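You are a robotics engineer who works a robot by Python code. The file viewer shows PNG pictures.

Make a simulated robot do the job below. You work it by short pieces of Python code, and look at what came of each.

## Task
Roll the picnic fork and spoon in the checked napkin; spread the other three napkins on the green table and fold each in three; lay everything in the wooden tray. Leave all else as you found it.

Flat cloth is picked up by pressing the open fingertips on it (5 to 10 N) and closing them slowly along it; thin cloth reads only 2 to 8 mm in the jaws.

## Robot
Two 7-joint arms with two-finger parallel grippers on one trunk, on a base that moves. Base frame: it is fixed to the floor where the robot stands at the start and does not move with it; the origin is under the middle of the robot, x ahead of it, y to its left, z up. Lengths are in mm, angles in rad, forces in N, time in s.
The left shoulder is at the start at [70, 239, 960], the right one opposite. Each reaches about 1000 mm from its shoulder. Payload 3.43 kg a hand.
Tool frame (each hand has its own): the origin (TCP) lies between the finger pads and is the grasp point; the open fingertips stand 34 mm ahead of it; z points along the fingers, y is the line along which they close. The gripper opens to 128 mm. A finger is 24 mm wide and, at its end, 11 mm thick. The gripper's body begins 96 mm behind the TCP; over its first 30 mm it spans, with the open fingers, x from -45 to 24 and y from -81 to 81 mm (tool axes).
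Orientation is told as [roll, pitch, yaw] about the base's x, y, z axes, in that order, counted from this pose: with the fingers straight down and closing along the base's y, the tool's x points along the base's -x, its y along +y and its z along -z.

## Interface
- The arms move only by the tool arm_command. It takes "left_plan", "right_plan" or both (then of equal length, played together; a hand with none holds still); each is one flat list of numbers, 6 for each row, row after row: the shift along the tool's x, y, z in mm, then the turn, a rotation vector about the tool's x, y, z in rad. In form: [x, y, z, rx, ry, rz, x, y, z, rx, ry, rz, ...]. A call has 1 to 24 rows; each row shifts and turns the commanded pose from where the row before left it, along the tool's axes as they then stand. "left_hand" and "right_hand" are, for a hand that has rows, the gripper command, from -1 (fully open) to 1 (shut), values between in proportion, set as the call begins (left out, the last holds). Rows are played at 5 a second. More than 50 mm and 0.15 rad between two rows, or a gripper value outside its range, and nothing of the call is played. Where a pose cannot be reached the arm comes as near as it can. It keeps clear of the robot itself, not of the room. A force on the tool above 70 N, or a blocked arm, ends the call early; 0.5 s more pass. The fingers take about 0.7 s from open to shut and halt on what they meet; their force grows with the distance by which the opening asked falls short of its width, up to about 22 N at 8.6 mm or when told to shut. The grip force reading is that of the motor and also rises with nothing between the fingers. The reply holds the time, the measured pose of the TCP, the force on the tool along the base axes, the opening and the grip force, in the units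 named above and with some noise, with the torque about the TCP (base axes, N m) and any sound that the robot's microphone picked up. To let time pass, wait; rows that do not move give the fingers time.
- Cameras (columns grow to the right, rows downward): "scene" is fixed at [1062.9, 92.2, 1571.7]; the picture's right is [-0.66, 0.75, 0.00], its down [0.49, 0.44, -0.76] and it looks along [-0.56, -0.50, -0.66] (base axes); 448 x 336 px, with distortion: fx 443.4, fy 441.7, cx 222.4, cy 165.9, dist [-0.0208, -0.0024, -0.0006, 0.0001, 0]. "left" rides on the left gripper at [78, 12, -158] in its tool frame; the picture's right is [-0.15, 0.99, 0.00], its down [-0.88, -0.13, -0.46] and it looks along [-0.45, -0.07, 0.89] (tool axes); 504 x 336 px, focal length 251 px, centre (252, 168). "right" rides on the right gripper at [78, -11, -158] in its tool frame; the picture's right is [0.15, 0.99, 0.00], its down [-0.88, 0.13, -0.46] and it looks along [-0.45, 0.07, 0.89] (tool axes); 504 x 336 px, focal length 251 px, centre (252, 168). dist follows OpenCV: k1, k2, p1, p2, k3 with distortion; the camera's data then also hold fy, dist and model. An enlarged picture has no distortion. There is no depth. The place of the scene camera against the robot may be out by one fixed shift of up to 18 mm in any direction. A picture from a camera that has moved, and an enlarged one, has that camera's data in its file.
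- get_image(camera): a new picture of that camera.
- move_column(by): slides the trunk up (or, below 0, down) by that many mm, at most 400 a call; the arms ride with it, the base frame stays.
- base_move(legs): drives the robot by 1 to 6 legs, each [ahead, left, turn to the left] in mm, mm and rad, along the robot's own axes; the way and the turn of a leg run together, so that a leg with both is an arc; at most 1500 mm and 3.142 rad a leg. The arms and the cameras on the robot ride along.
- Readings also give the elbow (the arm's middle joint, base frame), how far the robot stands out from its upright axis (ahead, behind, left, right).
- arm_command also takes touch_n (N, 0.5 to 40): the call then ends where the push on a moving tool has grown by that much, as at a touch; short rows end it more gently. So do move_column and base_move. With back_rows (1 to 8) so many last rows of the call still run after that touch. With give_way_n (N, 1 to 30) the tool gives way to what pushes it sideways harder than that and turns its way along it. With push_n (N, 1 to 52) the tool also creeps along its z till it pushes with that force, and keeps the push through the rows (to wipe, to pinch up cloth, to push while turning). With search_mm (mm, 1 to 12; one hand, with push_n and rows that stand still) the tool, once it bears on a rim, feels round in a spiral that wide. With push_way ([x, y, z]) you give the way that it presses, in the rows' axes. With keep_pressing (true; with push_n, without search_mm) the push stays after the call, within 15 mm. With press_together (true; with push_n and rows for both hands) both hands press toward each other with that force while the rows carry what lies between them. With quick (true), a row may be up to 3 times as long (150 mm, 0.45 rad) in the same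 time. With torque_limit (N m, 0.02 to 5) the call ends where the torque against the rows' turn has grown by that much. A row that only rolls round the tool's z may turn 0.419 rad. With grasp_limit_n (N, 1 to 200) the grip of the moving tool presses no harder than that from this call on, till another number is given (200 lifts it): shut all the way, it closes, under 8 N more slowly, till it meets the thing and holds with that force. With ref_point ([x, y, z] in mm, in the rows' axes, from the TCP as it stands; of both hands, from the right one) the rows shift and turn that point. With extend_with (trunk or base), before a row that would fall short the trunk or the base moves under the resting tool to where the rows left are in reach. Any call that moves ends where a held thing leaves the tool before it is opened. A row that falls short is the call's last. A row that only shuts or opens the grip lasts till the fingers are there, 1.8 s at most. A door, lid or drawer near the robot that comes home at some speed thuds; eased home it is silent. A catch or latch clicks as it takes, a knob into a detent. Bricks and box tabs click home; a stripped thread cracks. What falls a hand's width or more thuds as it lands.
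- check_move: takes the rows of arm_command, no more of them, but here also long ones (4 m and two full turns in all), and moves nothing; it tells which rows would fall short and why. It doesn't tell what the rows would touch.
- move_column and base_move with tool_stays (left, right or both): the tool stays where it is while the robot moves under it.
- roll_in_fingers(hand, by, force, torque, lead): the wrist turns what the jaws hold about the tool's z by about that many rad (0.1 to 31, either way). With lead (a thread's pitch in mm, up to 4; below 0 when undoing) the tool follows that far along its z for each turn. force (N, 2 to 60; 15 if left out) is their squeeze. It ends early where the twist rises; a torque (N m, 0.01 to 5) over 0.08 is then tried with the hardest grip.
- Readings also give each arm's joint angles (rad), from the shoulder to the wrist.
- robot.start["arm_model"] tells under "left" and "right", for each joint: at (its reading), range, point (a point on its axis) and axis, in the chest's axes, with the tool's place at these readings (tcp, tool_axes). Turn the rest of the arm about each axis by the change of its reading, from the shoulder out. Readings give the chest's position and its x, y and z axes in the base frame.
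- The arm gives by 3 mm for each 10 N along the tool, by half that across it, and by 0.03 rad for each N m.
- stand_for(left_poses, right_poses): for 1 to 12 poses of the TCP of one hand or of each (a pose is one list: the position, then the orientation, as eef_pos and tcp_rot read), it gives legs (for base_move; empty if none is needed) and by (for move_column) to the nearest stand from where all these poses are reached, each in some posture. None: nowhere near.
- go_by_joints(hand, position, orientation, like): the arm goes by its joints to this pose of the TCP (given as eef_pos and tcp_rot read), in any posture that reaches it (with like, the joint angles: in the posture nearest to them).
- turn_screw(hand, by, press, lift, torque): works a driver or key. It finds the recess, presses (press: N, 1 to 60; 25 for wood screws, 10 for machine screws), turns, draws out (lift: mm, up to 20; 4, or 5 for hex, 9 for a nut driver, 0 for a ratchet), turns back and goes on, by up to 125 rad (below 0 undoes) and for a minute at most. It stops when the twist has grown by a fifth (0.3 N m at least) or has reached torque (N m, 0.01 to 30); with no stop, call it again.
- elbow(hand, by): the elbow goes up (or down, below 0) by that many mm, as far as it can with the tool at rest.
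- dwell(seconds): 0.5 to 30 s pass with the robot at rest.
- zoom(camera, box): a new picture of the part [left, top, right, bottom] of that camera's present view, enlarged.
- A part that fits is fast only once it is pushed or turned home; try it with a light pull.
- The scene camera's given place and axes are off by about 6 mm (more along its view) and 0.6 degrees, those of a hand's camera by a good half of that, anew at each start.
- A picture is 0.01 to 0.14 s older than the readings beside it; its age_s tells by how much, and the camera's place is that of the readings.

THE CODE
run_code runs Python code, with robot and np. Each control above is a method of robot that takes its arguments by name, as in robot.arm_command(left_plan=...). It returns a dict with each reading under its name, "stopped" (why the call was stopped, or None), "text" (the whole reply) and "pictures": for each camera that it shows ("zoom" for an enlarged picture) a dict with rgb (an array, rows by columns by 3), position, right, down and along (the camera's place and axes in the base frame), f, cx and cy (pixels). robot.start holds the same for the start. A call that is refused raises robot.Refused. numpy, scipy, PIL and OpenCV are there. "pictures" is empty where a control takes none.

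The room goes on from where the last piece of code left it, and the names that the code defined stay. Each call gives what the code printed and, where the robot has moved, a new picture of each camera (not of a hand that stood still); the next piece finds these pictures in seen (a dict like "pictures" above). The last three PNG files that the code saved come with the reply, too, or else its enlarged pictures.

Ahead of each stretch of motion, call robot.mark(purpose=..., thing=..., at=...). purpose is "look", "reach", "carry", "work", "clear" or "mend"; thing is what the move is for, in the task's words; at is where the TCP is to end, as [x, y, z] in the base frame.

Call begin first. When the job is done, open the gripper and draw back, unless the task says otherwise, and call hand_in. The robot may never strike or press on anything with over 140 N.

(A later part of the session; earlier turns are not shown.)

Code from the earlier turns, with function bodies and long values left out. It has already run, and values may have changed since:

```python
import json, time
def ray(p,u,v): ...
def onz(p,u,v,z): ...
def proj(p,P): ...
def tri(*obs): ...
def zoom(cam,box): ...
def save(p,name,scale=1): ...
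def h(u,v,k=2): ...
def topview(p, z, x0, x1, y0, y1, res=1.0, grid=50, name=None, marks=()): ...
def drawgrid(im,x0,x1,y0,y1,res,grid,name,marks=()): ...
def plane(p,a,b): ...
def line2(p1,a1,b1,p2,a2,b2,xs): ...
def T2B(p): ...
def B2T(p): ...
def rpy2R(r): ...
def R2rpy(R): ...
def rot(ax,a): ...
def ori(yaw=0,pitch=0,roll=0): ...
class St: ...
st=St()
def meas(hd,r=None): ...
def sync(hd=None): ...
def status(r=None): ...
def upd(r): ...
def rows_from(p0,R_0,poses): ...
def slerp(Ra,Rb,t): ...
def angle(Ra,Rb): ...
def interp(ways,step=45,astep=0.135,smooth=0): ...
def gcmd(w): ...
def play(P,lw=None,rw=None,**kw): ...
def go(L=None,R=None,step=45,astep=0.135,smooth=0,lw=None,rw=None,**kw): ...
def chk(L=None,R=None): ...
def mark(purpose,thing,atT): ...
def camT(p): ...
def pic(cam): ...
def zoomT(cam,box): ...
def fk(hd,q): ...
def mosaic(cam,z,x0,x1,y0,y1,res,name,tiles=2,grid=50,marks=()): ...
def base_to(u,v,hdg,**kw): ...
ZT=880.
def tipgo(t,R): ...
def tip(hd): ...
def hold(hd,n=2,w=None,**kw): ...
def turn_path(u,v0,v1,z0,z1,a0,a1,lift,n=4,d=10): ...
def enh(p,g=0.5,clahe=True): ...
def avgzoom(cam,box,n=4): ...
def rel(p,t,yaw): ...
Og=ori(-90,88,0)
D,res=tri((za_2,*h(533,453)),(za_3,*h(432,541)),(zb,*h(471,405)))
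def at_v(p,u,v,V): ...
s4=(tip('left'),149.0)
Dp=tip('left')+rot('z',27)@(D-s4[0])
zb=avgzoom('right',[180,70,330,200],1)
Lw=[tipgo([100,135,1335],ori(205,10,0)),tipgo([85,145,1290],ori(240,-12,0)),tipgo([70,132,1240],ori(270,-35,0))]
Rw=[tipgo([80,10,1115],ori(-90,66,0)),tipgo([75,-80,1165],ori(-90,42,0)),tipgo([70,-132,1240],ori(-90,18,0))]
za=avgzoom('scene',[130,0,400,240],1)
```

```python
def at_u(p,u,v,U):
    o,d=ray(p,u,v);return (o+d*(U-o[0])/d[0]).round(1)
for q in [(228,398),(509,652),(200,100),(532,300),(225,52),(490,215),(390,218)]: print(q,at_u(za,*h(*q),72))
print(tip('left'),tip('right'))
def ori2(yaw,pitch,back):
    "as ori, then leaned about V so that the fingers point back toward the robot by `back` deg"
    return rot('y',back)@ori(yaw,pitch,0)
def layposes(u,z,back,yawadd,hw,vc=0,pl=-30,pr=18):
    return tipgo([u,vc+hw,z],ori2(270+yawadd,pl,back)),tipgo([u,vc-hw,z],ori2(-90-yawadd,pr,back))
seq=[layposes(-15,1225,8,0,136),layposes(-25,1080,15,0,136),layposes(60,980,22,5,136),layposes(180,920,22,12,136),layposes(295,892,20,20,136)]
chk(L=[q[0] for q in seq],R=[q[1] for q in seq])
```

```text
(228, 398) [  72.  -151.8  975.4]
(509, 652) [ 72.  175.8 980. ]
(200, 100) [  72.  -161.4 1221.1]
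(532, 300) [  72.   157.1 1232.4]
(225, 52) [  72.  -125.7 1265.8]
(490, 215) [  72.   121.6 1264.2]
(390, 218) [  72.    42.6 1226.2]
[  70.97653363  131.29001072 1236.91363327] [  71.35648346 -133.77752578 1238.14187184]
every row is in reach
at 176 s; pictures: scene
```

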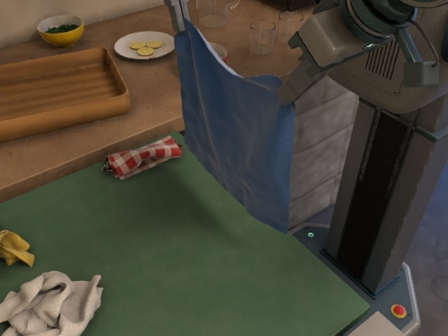

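```python
seq=[layposes(-15,1215,8,0,136),layposes(-25,1070,15,0,137),layposes(60,975,22,5,137),layposes(180,920,22,12,137),layposes(288,895,20,20,137)]
mark('work','blue napkin',seq[-1][0][0])
r=go(L=[q[0] for q in seq],R=[q[1] for q in seq],step=[30,35,30,28,22],smooth=1);status()
za=avgzoom('scene',[80,120,380,336],1);save(enh(za,0.8,False),'a.png',2)
```

```text
L T [291.9 154.7 920.8] rpy [-20.4 -21.  -61. ] w 2.3 F [ 1.  -1.5 -0.2] gf 21.7 elb [  79.  438. 1295.] q [ 1.71  0.48 -2.23  1.34 -0.68  0.9   2.4 ] cmd-err [ 0.7 -1.7  3.9]
R T [ 298.  -148.4  925.1] rpy [ -18.9   10.6 -114.5] w 1.8 F [ 0.6 -0.2  1. ] gf 22.0 elb [  84. -388. 1280.] q [ 1.67  0.47 -2.1   1.23 -0.9   1.16 -0.66] cmd-err [-2.3  1.5  1.5]
t 181.4 base T [-378.   26.] -0.2 chest z 1258.5 stopped None
at 182 s; pictures: scene, right, left, a.png
```

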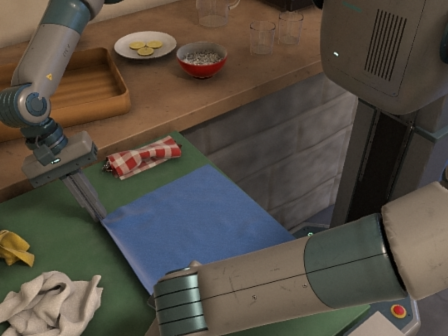

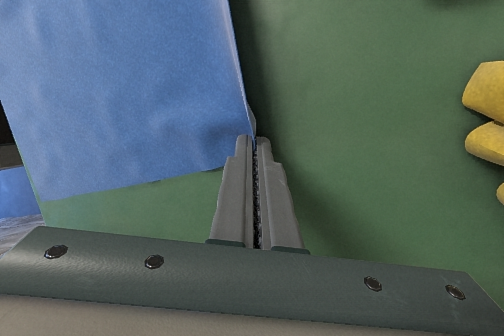

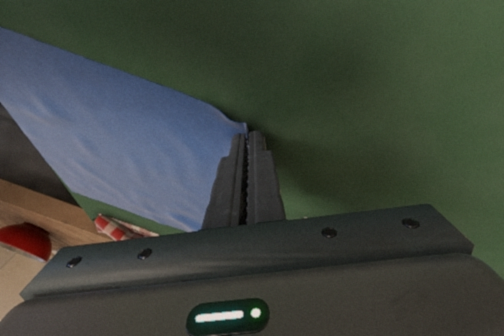

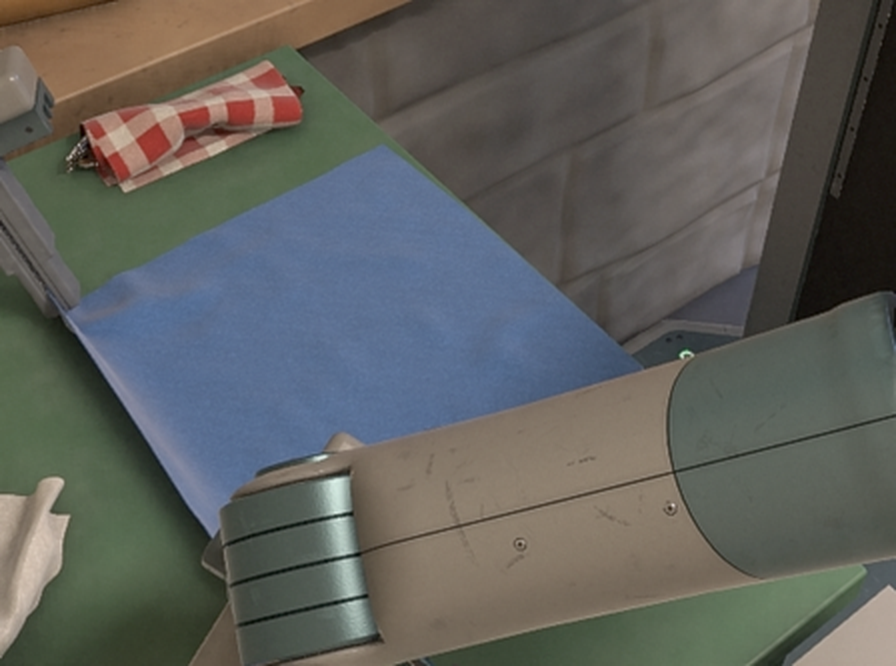

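```python
a,b=layposes(310,894,20,20,137)
b=(b[0]+[-4,0,0],b[1])
mark('work','blue napkin',a[0])
r=go(L=[a],R=[b],step=12)
mark('clear','blue napkin',[330,190,990])
r=go(L=[st.cmd['left']]*2,R=[st.cmd['right']]*2,lw=16,rw=16)
a2,b2=layposes(335,906,20,20,152);a3,b3=layposes(325,965,12,10,175)
r=go(L=[a2,a3],R=[b2,b3],step=[12,25]);status()
za=avgzoom('scene',[80,120,380,336],1);save(enh(za,0.8,False),'a.png',2)
```

```text
L T [328.2 192.6 990.4] rpy [-13.7 -26.6 -73.5] w 16.2 F [ 0.8 -1.9 -0.6] gf 0.0 elb [  68.  459. 1315.] q [ 1.76  0.54 -2.14  1.25 -0.69  1.05  2.15] cmd-err [ 0.  -0.9  4. ]
R T [ 331.7 -187.5  996.1] rpy [ -12.2   15.3 -103.3] w 15.9 F [0.3 0.3 0.6] gf 0.1 elb [  71. -408. 1314.] q [ 1.75  0.53 -2.06  1.19 -0.91  1.24 -0.91] cmd-err [-1.8  2.2  0.9]
t 186.5 base T [-378.   26.] -0.2 chest z 1259.7 stopped None
at 187 s; pictures: scene, right, left, a.png
```

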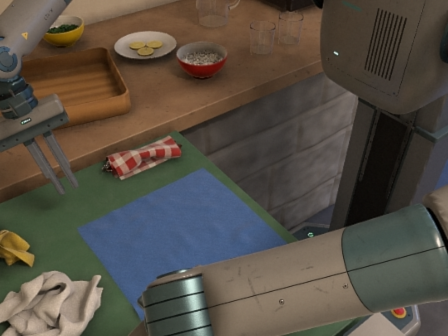

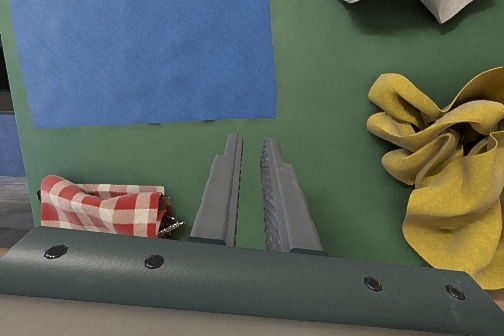

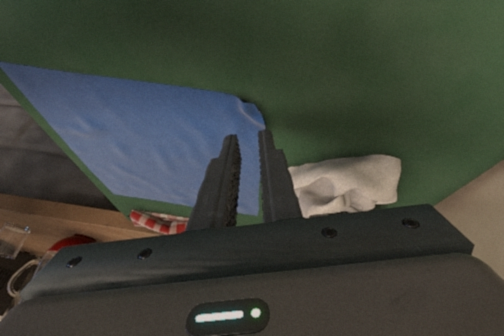

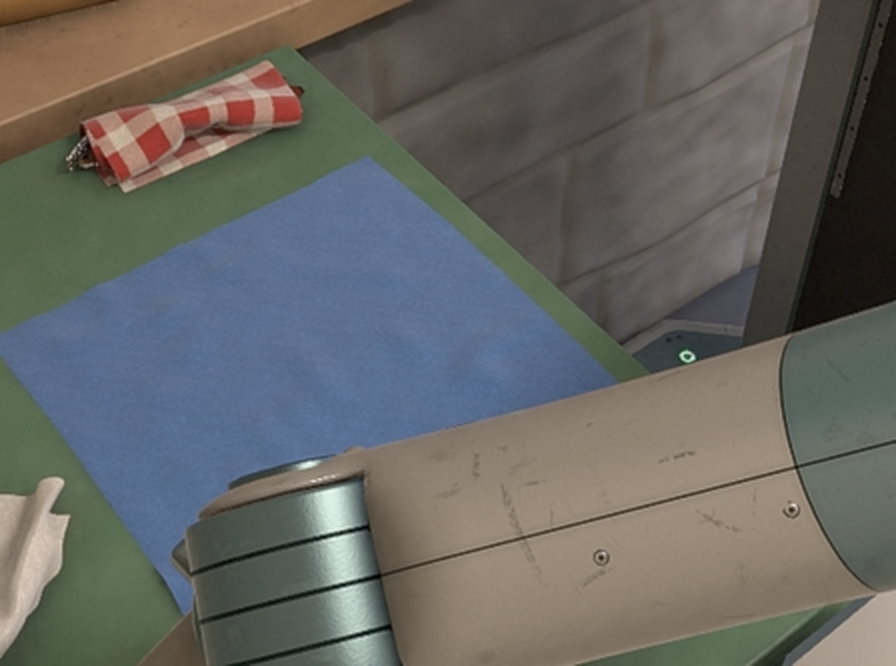

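```python
a=mosaic('right',ZT+1,-20,420,-330,230,0.7,'a.png',tiles=2)
Ln=[tipgo([230,185,1000],ori(215,-12,0)),tipgo([130,170,1000],ori(150,0,0)),tipgo([45,150,960],ori(90,0,0))]
Rn=[tipgo([230,-175,1000],ori(-97,10,0)),tipgo([130,-160,1000],ori(-92,5,0)),tipgo([45,-145,960],ori(-90,0,0))]
chk(L=Ln,R=Rn)
mark('reach','blue napkin',Ln[-1][0])
r=go(L=Ln,R=Rn,lw=40,rw=40,astep=0.145,smooth=1,grasp_limit_n=200);status()
a=mosaic('left',ZT+1,-20,380,60,260,0.5,None,tiles=2);b=mosaic('right',ZT+1,-20,380,-260,-60,0.5,None,tiles=2)
drawgrid(a,-20,380,60,260,0.5,25,'b.png');drawgrid(b,-20,380,-260,-60,0.5,25,'c.png')
```

```text
every row is in reach
L T [ 44.7 150.1 991.6] rpy [ 0.  -0.4 90.3] w 40.3 F [ 0.9 -0.   0. ] gf 0.1 elb [  57.  455. 1370.] q [ 1.9   0.54 -2.07  2.34 -1.59  1.15  0.17] cmd-err [ 0.3 -0.1  2.4]
R T [  46.6 -148.   992.3] rpy [  0.3   0.2 -89.9] w 39.8 F [ 0.6 -0.3  0.3] gf 0.0 elb [  31. -449. 1385.] q [ 1.97  0.63 -2.17  2.37 -1.6   1.09  0.08] cmd-err [-1.6  3.   1.7]
t 193.2 base T [-378.   26.] -0.2 chest z 1260.2 stopped None
at 193 s; pictures: scene, right, left, a.png, b.png, c.png
```

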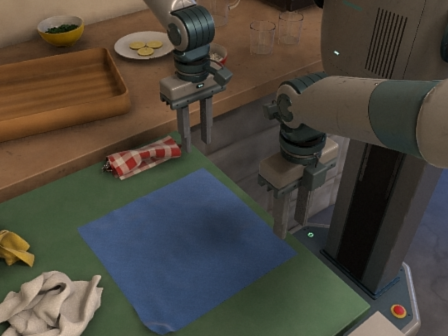

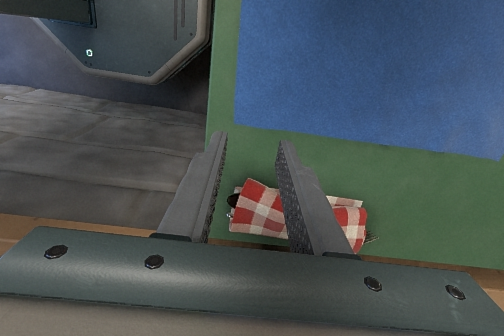

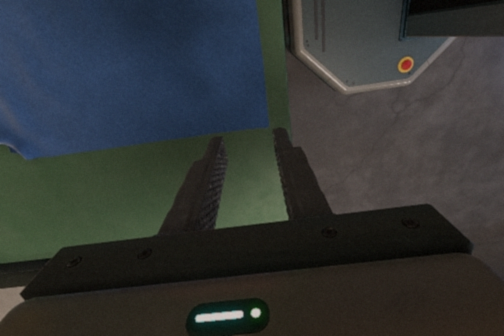

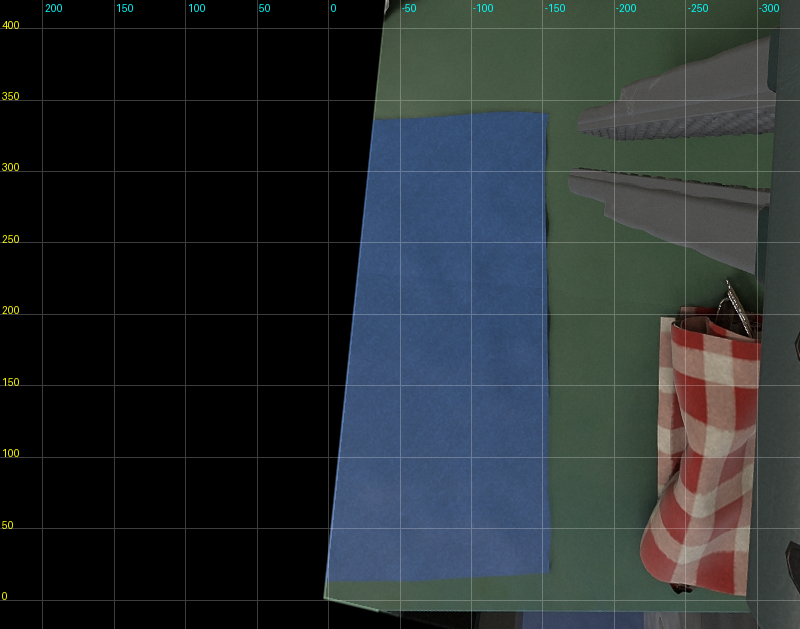

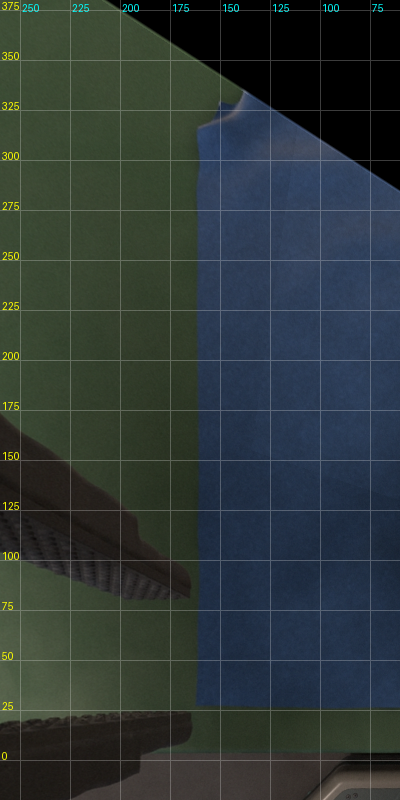

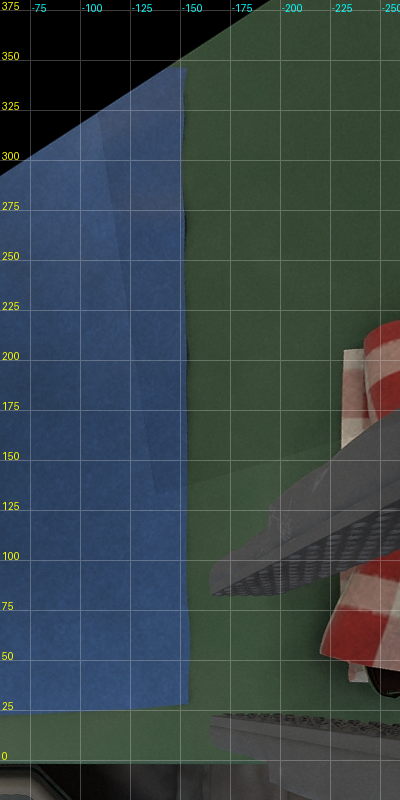

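```python
def oL(b): return rot('y',b)@ori(90,0,0)
def oR(b): return rot('y',b)@ori(-90,0,0)
st.off={'left':np.array([0,0,0.]),'right':np.array([0,0,0.])}
def hold2(n=2,w=None,**kw):
    return go(L=[st.cmd['left']]*n,R=[st.cmd['right']]*n,lw=w,rw=w,**kw)
def both(TL,TR,B,**kw):
    "tip targets with the steady tracking offset added"
    return go(L=[tipgo(np.array(t)+st.off['left'],oL(b)) for t,b in zip(TL,B)],R=[tipgo(np.array(t)+st.off['right'],oR(b)) for t,b in zip(TR,B)],**kw)
def learn():
    for k in st.off: st.off[k]=st.cmd[k][0]-meas(k)[0]
learn();print(st.off)
mark('reach','blue napkin',[38,148,915])
r=both([[38,148,902],[38,148,883]],[[39,-139,902],[39,-139,883]],[-1,-1],step=[25,8])
r=hold2(4,push_n=6);status()
zl=zoomT('left',[170,70,340,190]);zr=zoomT('right',[170,70,340,190]);save(np.hstack([zl['rgb'],zr['rgb']]),'a.png')
r=hold2(7,w=0,push_n=6,grasp_limit_n=20);status()
zl=zoomT('left',[170,70,340,190]);zr=zoomT('right',[170,70,340,190]);save(np.hstack([zl['rgb'],zr['rgb']]),'b.png')
a=mosaic('scene',ZT+1,-20,400,-220,220,0.6,'c.png',tiles=2,grid=25)
```

```text
{'left': array([ 0.31773612, -0.13309194,  2.4       ]), 'right': array([-1.62672834,  2.98881108,  1.7       ])}
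L T [ 37.7 149.1 914.9] rpy [-0.9 -0.6 89.9] w 40.3 F [0.8 0.9 6.9] gf 0.2 elb [  76.  443. 1310.] q [ 1.74  0.5  -2.15  2.32 -1.82  1.12  0.26] cmd-err [0. 0. 0.]
R T [  38.9 -138.8  914.6] rpy [  1.3  -0.  -89.9] w 39.8 F [ 0.3 -1.5  4.9] gf 0.1 elb [  56. -436. 1311.] q [ 1.76  0.6  -2.18  2.35 -1.85  1.11  0.21] cmd-err [0. 0. 0.]
t 196.0 base T [-378.   26.] -0.2 chest z 1259.3 stopped None
L T [ 38.3 148.9 915.1] rpy [-1.  -0.6 89.9] w 2.1 F [0.8 1.2 6.9] gf 21.9 elb [  76.  443. 1310.] q [ 1.74  0.5  -2.15  2.32 -1.82  1.12  0.26] cmd-err [0. 0. 0.]
R T [  39.4 -138.3  915. ] rpy [  1.4   0.  -89.8] w 2.1 F [ 0.6 -0.2  5.4] gf 21.3 elb [  56. -436. 1311.] q [ 1.76  0.6  -2.18  2.35 -1.86  1.11  0.21] cmd-err [0. 0. 0.]
t 197.8 base T [-378.   25.] -0.2 chest z 1259.1 stopped None
at 198 s; pictures: scene, right, left, a.png, b.png, c.png
```

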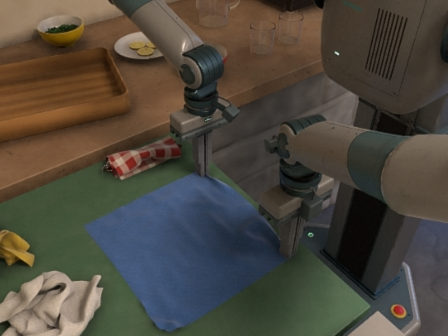

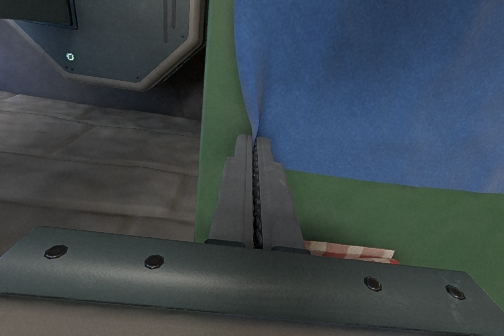

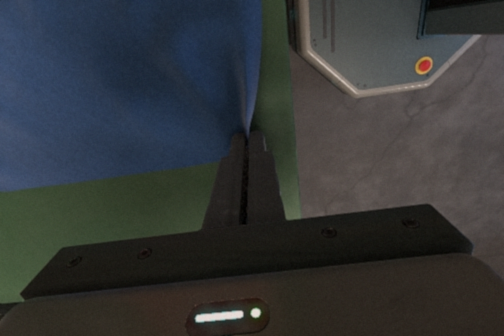

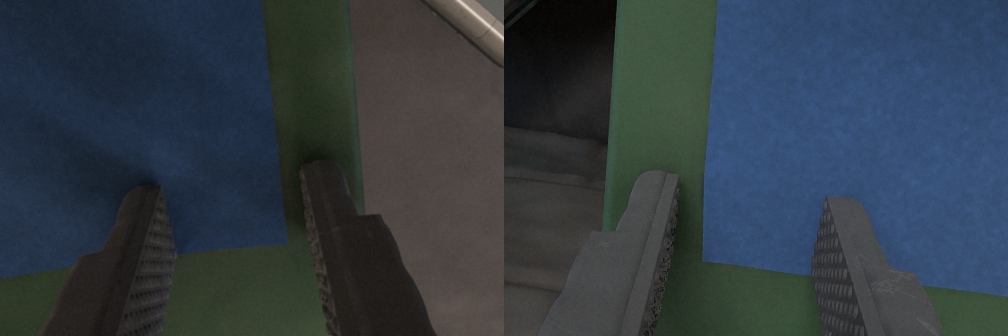

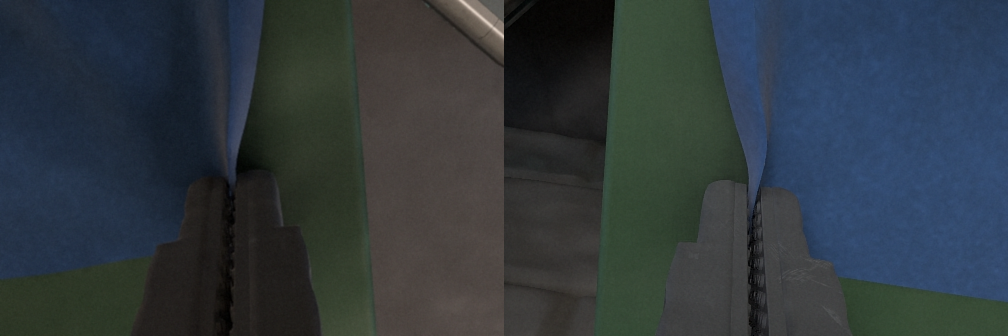

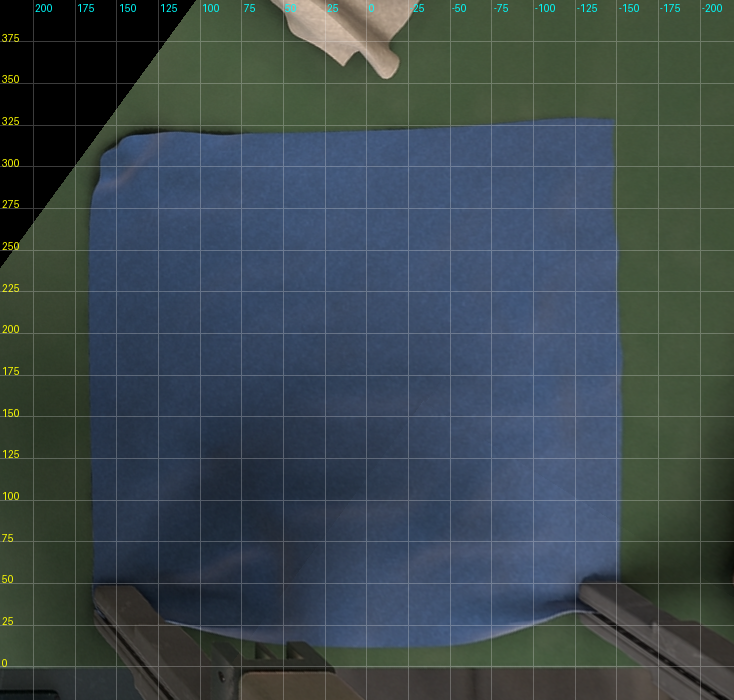

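```python
def arc(u0,u1,hmax,zend=892,n=6,lean=45,b0=0):
    out=[]
    for i in range(1,n+1):
        t=i/n;a=np.pi*t
        u=u0+(u1-u0)*(0.35*t+0.65*(1-np.cos(a))/2);z=881+(zend-881)*t+(hmax-(zend-881)/2)*np.sin(a)**0.85 if i<n else zend
        out.append((u,z,b0+(np.sign(u1-u0)*lean-b0)*t))
    return out
al=arc(38,179,62);ar=arc(39,181,62);print(np.round(al))
mark('work','blue napkin',[205,149,916])
r=both([[u,149,z] for u,z,b in al],[[u,-139,z] for u,z,b in ar],[b for u,z,b in al],step=20);status()
za=avgzoom('scene',[80,150,330,336],1);save(enh(za,0.8,False),'a.png',2)
```

```text
[[ 52. 914.   8.]
 [ 77. 935.  15.]
 [108. 943.  22.]
 [140. 938.  30.]
 [165. 922.  38.]
 [179. 892.  45.]]
L T [203.2 149.8 915.9] rpy [45.3  0.1 90.1] w 2.0 F [ 0.7  2.5 -1.1] gf 21.9 elb [ 111.  333. 1214.] q [ 1.49  0.24 -1.99  0.99 -0.88  1.78 -0.9 ] cmd-err [ 0.1 -1.   2.5]
R T [ 202.9 -136.8  915.4] rpy [-45.1   0.3 -90.3] w 2.1 F [ 0.6 -1.7  1.4] gf 22.0 elb [ 107. -311. 1221.] q [ 1.51  0.29 -2.03  1.02 -0.87  1.76 -0.94] cmd-err [0.5 0.8 2.3]
t 200.8 base T [-378.   26.] -0.2 chest z 1259.5 stopped None
at 201 s; pictures: scene, right, left, a.png
```

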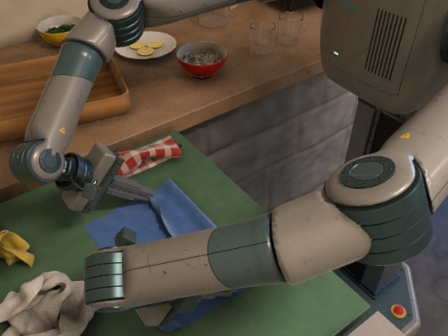

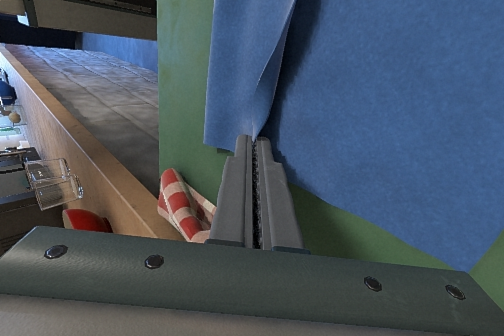

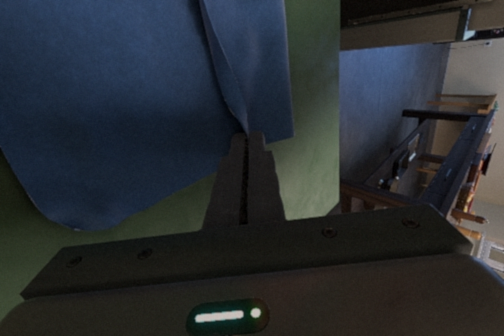

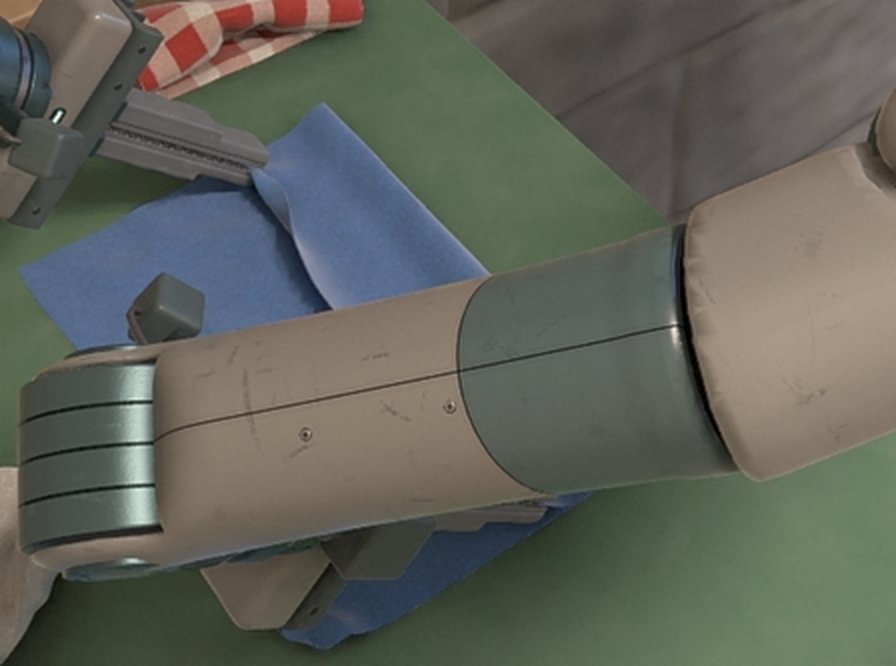

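```python
p=camT(seen['right']);print(onz(p,204,143,886));p=camT(seen['left']);print(onz(p,293,137,886))
mark('clear','blue napkin',[250,149,960])
r=both([[178,149,896]]*2,[[180,-139,896]]*2,[45,45],lw=14,rw=14,grasp_limit_n=200)
r=both([[215,149,906]],[[217,-139,906]],[45],step=13)
mark('reach','blue napkin',[312,148,970])
r=both([[265,149,940],[310,148,945]],[[267,-139,940],[314,-139,945]],[22,1],lw=40,rw=40,step=25,smooth=1);status()
a=mosaic('left',ZT+1,60,380,20,220,0.5,None,tiles=2);b=mosaic('right',ZT+1,60,380,-220,-20,0.5,None,tiles=2)
drawgrid(a,60,380,20,220,0.5,25,'b.png');drawgrid(b,60,380,-220,-20,0.5,25,'c.png')
```

```text
[ 106.78141644 -161.72232433  886.        ]
[116.14830644 165.88719451 886.        ]
L T [310.2 149.3 978.8] rpy [ 1.4  0.2 90.1] w 40.0 F [ 0.5 -0.4 -0.7] gf 0.1 elb [  95.  389. 1326.] q [ 1.77  0.37 -2.04  1.4  -1.28  1.23 -0.64] cmd-err [ 0.8 -1.4  2.6]
R T [ 313.  -137.9  978.2] rpy [ -1.2   0.2 -90. ] w 40.0 F [-0.4 -0.2  0.3] gf 0.0 elb [  87. -365. 1330.] q [ 1.78  0.42 -2.07  1.41 -1.28  1.21 -0.69] cmd-err [-0.   1.9  2.5]
t 205.8 base T [-378.   26.] -0.2 chest z 1259.1 stopped None
at 206 s; pictures: scene, right, left, b.png, c.png
```

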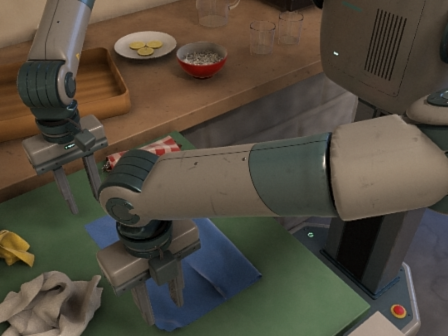

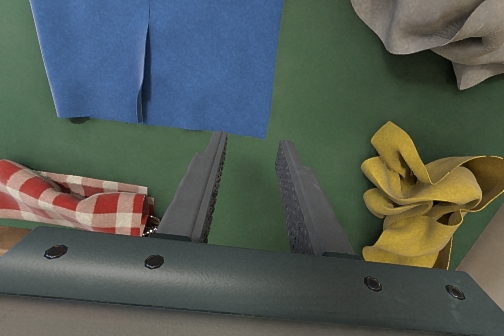

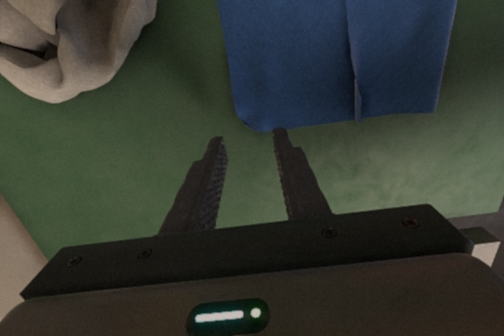

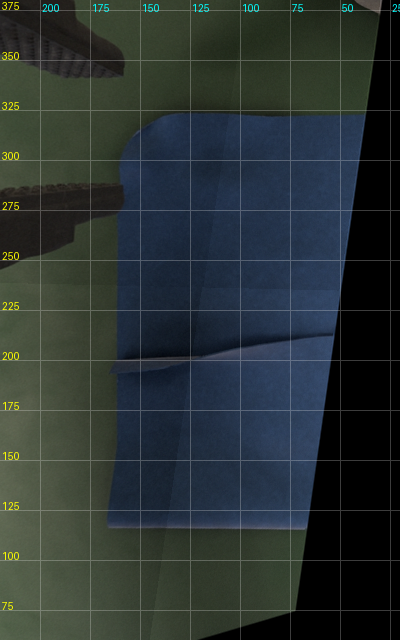

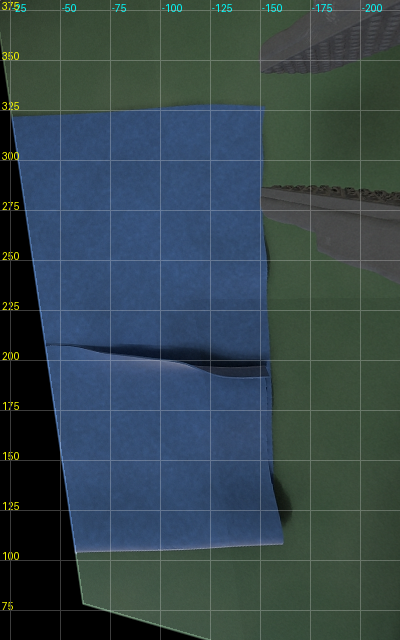

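```python
learn()
mark('reach','blue napkin',[313,141,915])
r=both([[313,141,902],[313,141,883]],[[316,-137,902],[316,-137,883]],[1,1],step=[25,8])
r=hold2(4,push_n=6);status()
zl=zoomT('left',[170,70,340,190]);zr=zoomT('right',[170,70,340,190]);save(np.hstack([zl['rgb'],zr['rgb']]),'a.png')
r=hold2(7,w=0,push_n=6,grasp_limit_n=12);status()
a=mosaic('left',ZT+8,60,380,20,220,0.5,None,tiles=1);b=mosaic('right',ZT+8,60,380,-220,-20,0.5,None,tiles=1)
drawgrid(a,60,380,20,220,0.5,25,'b.png');drawgrid(b,60,380,-220,-20,0.5,25,'c.png')
```

```text
L T [313.9 140.5 914.8] rpy [ 1.3  0.1 90.2] w 40.0 F [-0.3  1.4  7.7] gf 0.0 elb [ 104.  369. 1288.] q [ 1.68  0.32 -2.08  1.33 -1.32  1.15 -0.65] cmd-err [0. 0. 0.]
R T [ 315.9 -137.1  914.6] rpy [ -1.2   0.2 -90. ] w 40.0 F [ 0.4 -0.7  4.7] gf 0.1 elb [  96. -354. 1293.] q [ 1.69  0.39 -2.11  1.35 -1.32  1.13 -0.7 ] cmd-err [0. 0. 0.]
t 209.1 base T [-378.   25.] -0.2 chest z 1260.3 stopped None
L T [314.5 140.3 915.1] rpy [ 1.3  0.2 90.4] w 2.2 F [2.5 0.3 5.1] gf 11.3 elb [ 104.  370. 1288.] q [ 1.68  0.32 -2.08  1.33 -1.33  1.15 -0.64] cmd-err [0. 0. 0.]
R T [ 316.2 -136.6  914.9] rpy [ -1.3   0.1 -89.9] w 2.3 F [-0.5  0.2  6.3] gf 11.1 elb [  97. -353. 1292.] q [ 1.69  0.39 -2.1   1.35 -1.32  1.14 -0.7 ] cmd-err [0. 0. 0.]
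t 212.4 base T [-378.   26.] -0.2 chest z 1260.1 stopped None
at 212 s; pictures: scene, right, left, a.png, b.png, c.png
```

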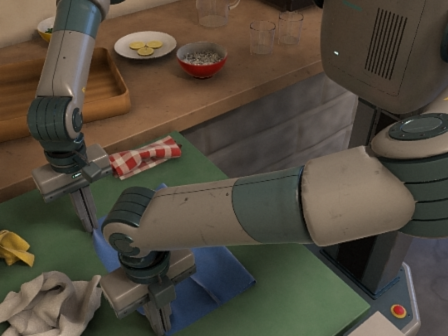

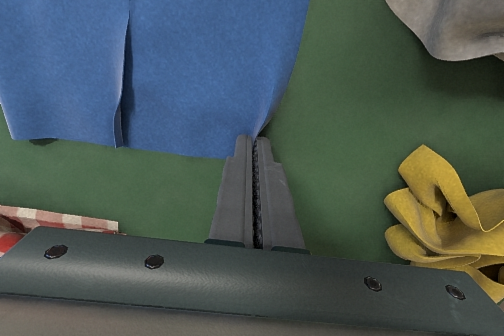

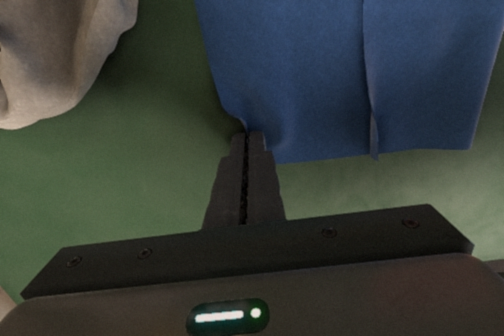

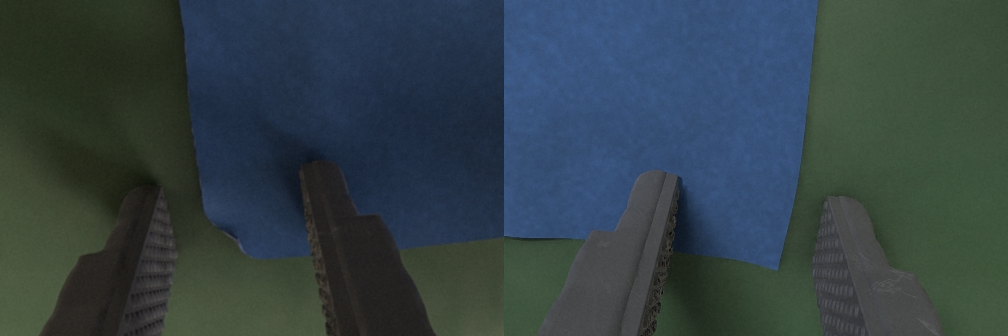

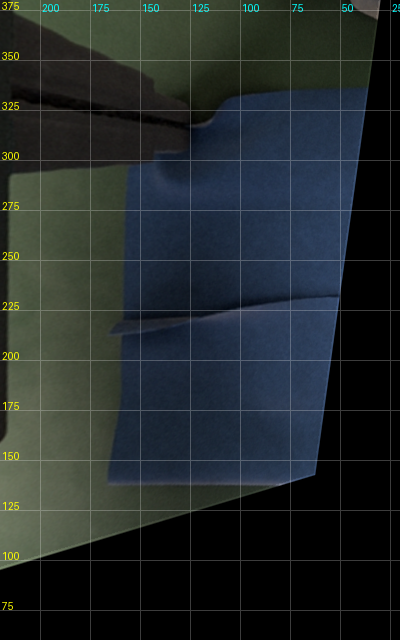

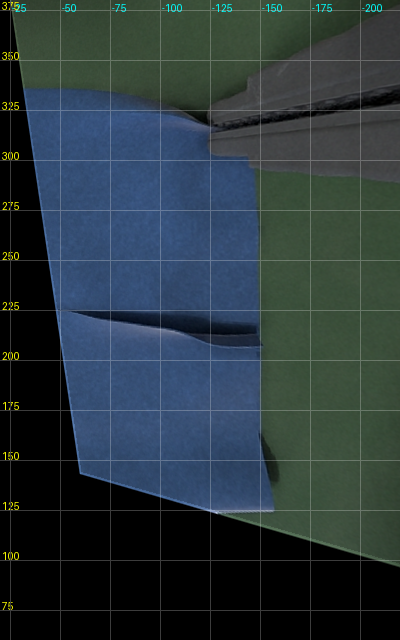

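```python
al=arc(314,167,64,zend=898);ar=arc(316,160,66,zend=898)
mark('work','blue napkin',[143,141,922])
r=both([[u,141,z] for u,z,b in al],[[u,-137,z] for u,z,b in ar],[b for u,z,b in al],step=20);status()
za=avgzoom('scene',[80,150,330,336],1);save(enh(za,0.8,False),'a.png',2)
```

```text
L T [143.  140.3 921.1] rpy [-45.   -0.1  89.7] w 2.1 F [ 2.5 -3.1 -2.1] gf 11.4 elb [  92.  410. 1255.] q [ 1.61  0.41 -2.26  2.4  -2.74  1.57  0.68] cmd-err [ 0.7 -0.7  3.5]
R T [ 136.4 -134.9  921.3] rpy [ 45.2  -0.1 -90.3] w 2.2 F [-0.7  1.1  0. ] gf 10.9 elb [  68. -420. 1237.] q [ 1.57  0.55 -2.23  2.44 -2.81  1.58  0.59] cmd-err [-0.5 -0.2  3.2]
t 216.4 base T [-378.   25.] -0.2 chest z 1258.5 stopped None
at 216 s; pictures: scene, right, left, a.png
```

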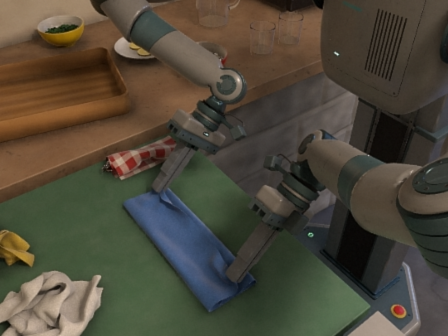

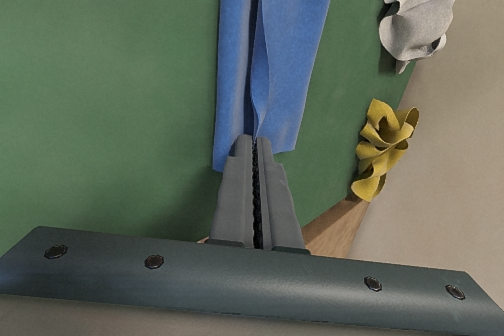

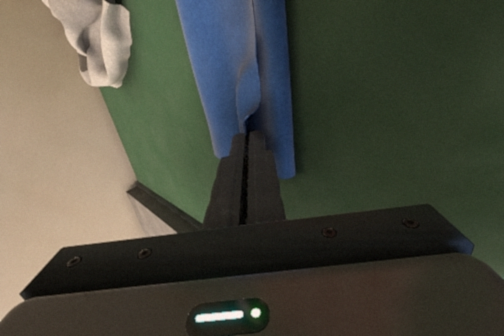

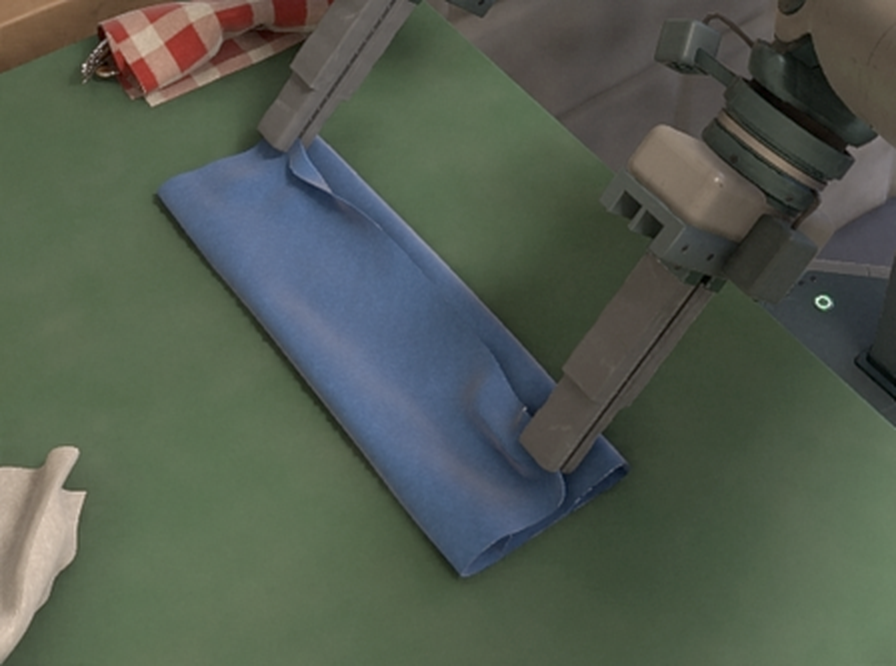

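```python
mark('work','blue napkin',[137,141,922])
r=both([[161,141,896]],[[154,-137,896]],[-45],step=8)
mark('clear','blue napkin',[100,141,1000])
r=both([[162,141,900]]*2,[[155,-137,900]]*2,[-45,-45],lw=14,rw=14,grasp_limit_n=200)
r=both([[125,143,908],[110,145,960]],[[118,-139,908],[110,-145,960]],[-45,-22],step=[13,25]);status()
a=mosaic('scene',ZT+8,60,300,-200,200,0.5,'a.png',tiles=2,grid=25)
za=avgzoom('scene',[100,160,300,320],1);save(enh(za,0.8,False),'b.png',2)
```

```text
L T [113.5 141.8 927.9] rpy [-44.9  -0.1  89.7] w 14.0 F [ 2.8 -2.1 -2.5] gf 0.1 elb [  95.  402. 1250.] q [ 1.6   0.39 -2.26  2.48 -2.74  1.66  0.73] cmd-err [-15.5   1.8  66.2]
R T [ 110.  -135.8  927.1] rpy [ 45.2  -0.1 -90.3] w 14.2 F [-0.3  1.4 -0.3] gf 0.1 elb [  70. -417. 1227.] q [ 1.54  0.54 -2.23  2.52 -2.83  1.67  0.62] cmd-err [-12.8  -7.3  66.9]
t 219.4 base T [-378.   26.] -0.2 chest z 1259.3 stopped None
at 219 s; pictures: scene, right, left, a.png, b.png
```

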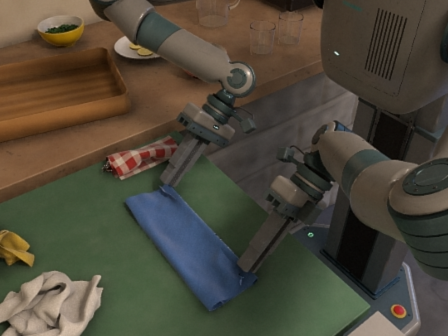

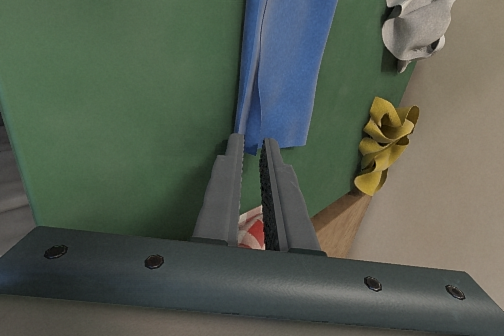

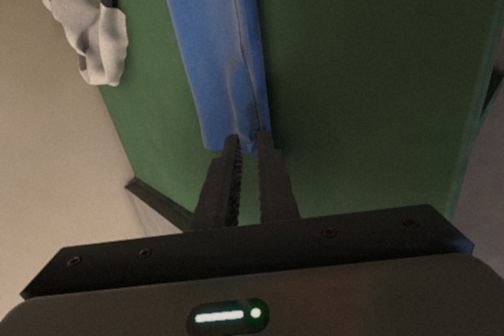

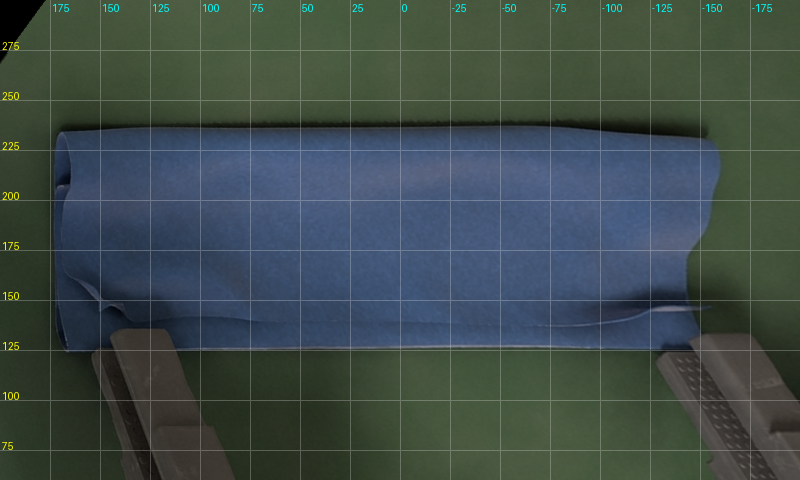

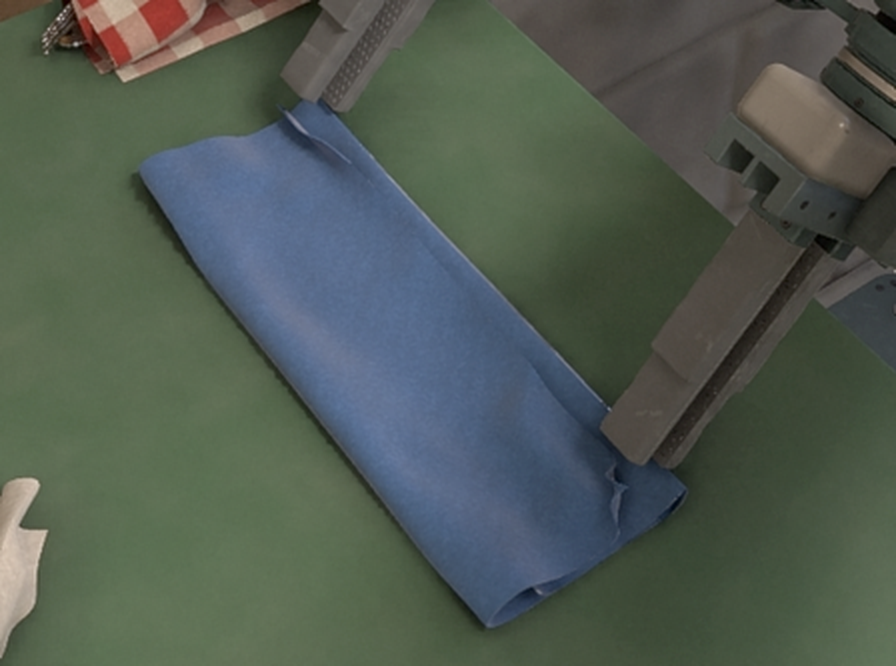

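```python
print(r['text'][-900:]);print([k for k in r.keys()])
```

```text
-2.744, 1.66, 0.728]
left_elbow: [686.0, 61.0, 1250.0]
right_eef_pos: [586.8, -468.0, 927.1]
right_tcp_rot: [0.789, -0.002, -1.789]
right_wrist_force: [0.0, 1.4, -0.3]
right_wrist_torque: [-0.2, -0.07, -0.21]
right_width: 14.2
right_gripper_force: 0.1
right_joint angles: [1.538, 0.541, -2.229, 2.519, -2.827, 1.669, 0.616]
right_elbow: [488.0, -734.0, 1227.0]
right hand out of reach, approached as far as the arm can: row 2 (row 2: joint 4, 5 at its end (1 is at the shoulder); short by 3.0 mm and 0.0 rad)
left joints allow a turn about the tool's z of: [4.014, -2.793]
right joints allow a turn about the tool's z of: [2.618, -4.014]
trunk travel left (down, up): [-740.0, 200.0]
robot x, y, heading: [144.0, -207.2, -0.216]
stands out: [560.0, 300.0, 460.0, 520.0]
chest position: [145.8, -212.0, 1259.3]
chest axes: [[0.9774, -0.2112, -0.004], [0.2112, 0.9774, 0.0002], [0.0039, -0.0011, 1.0]]
['stopped', 'text', 'time_s', 'left_eef_pos', 'left_tcp_rot', 'left_wrist_force', 'left_wrist_torque', 'left_width', 'left_gripper_force', 'left_joint angles', 'left_elbow', 'right_eef_pos', 'right_tcp_rot', 'right_wrist_force', 'right_wrist_torque', 'right_width', 'right_gripper_force', 'right_joint angles', 'right_elbow', 'right hand out of reach, approached as far as the arm can', "left joints allow a turn about the tool's z of", "right joints allow a turn about the tool's z of", 'trunk travel left (down, up)', 'robot x, y, heading', 'stands out', 'chest position', 'chest axes', 'pictures']
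at 219 s; pictures: none, as the robot has not moved
```

```python
def play(P,lw=None,rw=None,**kw):
    n=len(next(iter(P.values())));nc=int(np.ceil(n/24));sz=int(np.ceil(n/nc))
    for i in range(0,n,sz):
        a=dict(kw)
        for k in P:
            a[k+'_plan']=rows_from(*st.cmd[k],P[k][i:i+sz])
            w=lw if k=='left' else rw
            if w is not None and i==0: a[k+'_hand']=gcmd(w)
        r=upd(robot.arm_command(**a))
        for k in P: st.cmd[k]=P[k][i:i+sz][-1]
        short=[k+': '+str(v) for k,v in r.items() if 'reach' in k or 'sound' in k or 'heard' in k]
        if short: print('NOTE',short)
        bad=any('reach' in x for x in short)
        if r['stopped'] or 'push_n' in kw or bad:
            for k in P: sync(k)
            if r['stopped']: print('STOP:',r['stopped'])
            if r['stopped'] or bad: break
    return r
sync()
Lw=[tipgo([135,140,940],oL(-25)),tipgo([165,80,965],ori(135,0,0)),tipgo([181,8,925],ori(180,0,0))]
Rw=[tipgo([130,-140,940],oR(-25)),tipgo([120,-160,1000],ori(-90,20,0)),tipgo([100,-200,1050],ori(-90,45,0))]
chk(L=Lw,R=Rw)
mark('reach','blue napkin',[181,8,917])
r=go(L=Lw,R=Rw,lw=128,rw=40,smooth=1,step=30);status()
r=go(L=[tipgo([181,8,886],ori(180,0,0))],step=10)
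r=hold('left',4,push_n=3.5);status()
za=avgzoom('scene',[100,160,300,320],1);save(enh(za,0.8,False),'b.png',2)
```

```text
every row is in reach
L T [180.5   7.1 959.5] rpy [   0.1    0.3 -180. ] w 127.5 F [ 0.7 -0.  -0.2] gf 0.1 elb [ 112.  324. 1307.] q [ 1.71  0.22 -1.92  1.73 -1.49  1.23  1.48] cmd-err [ 0.5  0.9 -0.5]
R T [ 100.4 -223.9 1073.8] rpy [  0.1  45.1 -89.9] w 40.2 F [-0.2 -0.  -0.1] gf 0.0 elb [-152. -617. 1282.] q [ 1.77  1.26 -1.86  2.11 -0.94  0.92 -0.98] cmd-err [-0.4 -0.1  0.2]
t 224.1 base T [-378.   26.] -0.2 chest z 1259.6 stopped None
L T [180.6   6.9 916.2] rpy [   0.1    0.3 -180. ] w 127.7 F [0.  0.7 3.5] gf 0.7 elb [ 115.  318. 1282.] q [ 1.65  0.2  -1.97  1.7  -1.56  1.18  1.49] cmd-err [0. 0. 0.]
R T [ 100.  -223.9 1072.9] rpy [  0.1  45.1 -89.9] w 40.2 F [0.6 0.6 0. ] gf 0.0 elb [-151. -617. 1284.] q [ 1.76  1.26 -1.86  2.11 -0.94  0.91 -0.99] cmd-err [ 0.  -0.1  1.1]
t 226.5 base T [-378.   26.] -0.2 chest z 1262.1 stopped None
at 226 s; pictures: scene, right, left, b.png
```

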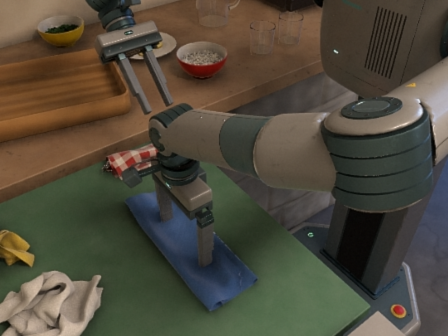

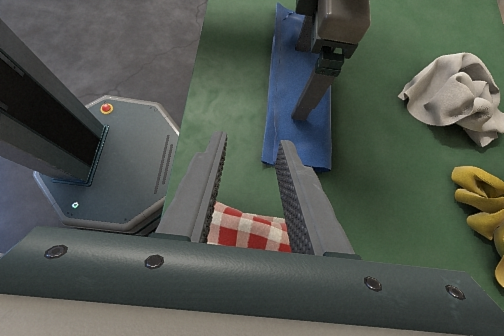

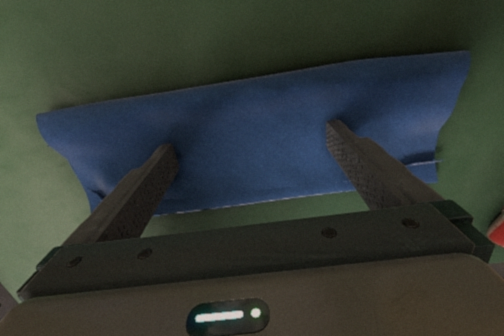

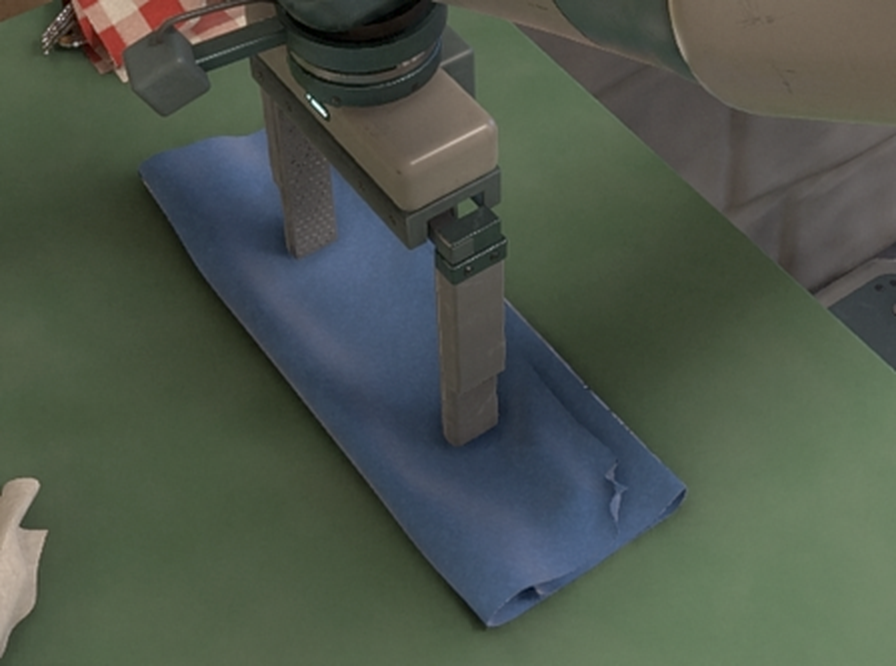

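```python
zc=st.cmd['left'][0][2]-0.5
mark('carry','blue napkin',[190,256,916])
r=go(L=[([184,70,zc],ori(152,0,0))],step=14,astep=0.1,push_n=4);status()
```

```text
L T [184.   68.7 916. ] rpy [  0.    0.  151.8] w 127.5 F [ 0.  -1.1  4.2] gf 0.0 elb [ 103.  373. 1283.] q [ 1.65  0.34 -1.98  1.78 -1.58  1.18  0.94] cmd-err [0. 0. 0.]
R T [  99.8 -224.1 1072.9] rpy [  0.1  45.1 -89.9] w 40.2 F [0.1 0.2 0.2] gf 0.1 elb [-151. -617. 1284.] q [ 1.76  1.26 -1.86  2.11 -0.94  0.91 -0.99] cmd-err [0.2 0.  1.1]
t 228.1 base T [-378.   26.] -0.2 chest z 1262.1 stopped None
at 228 s; pictures: scene, left
```

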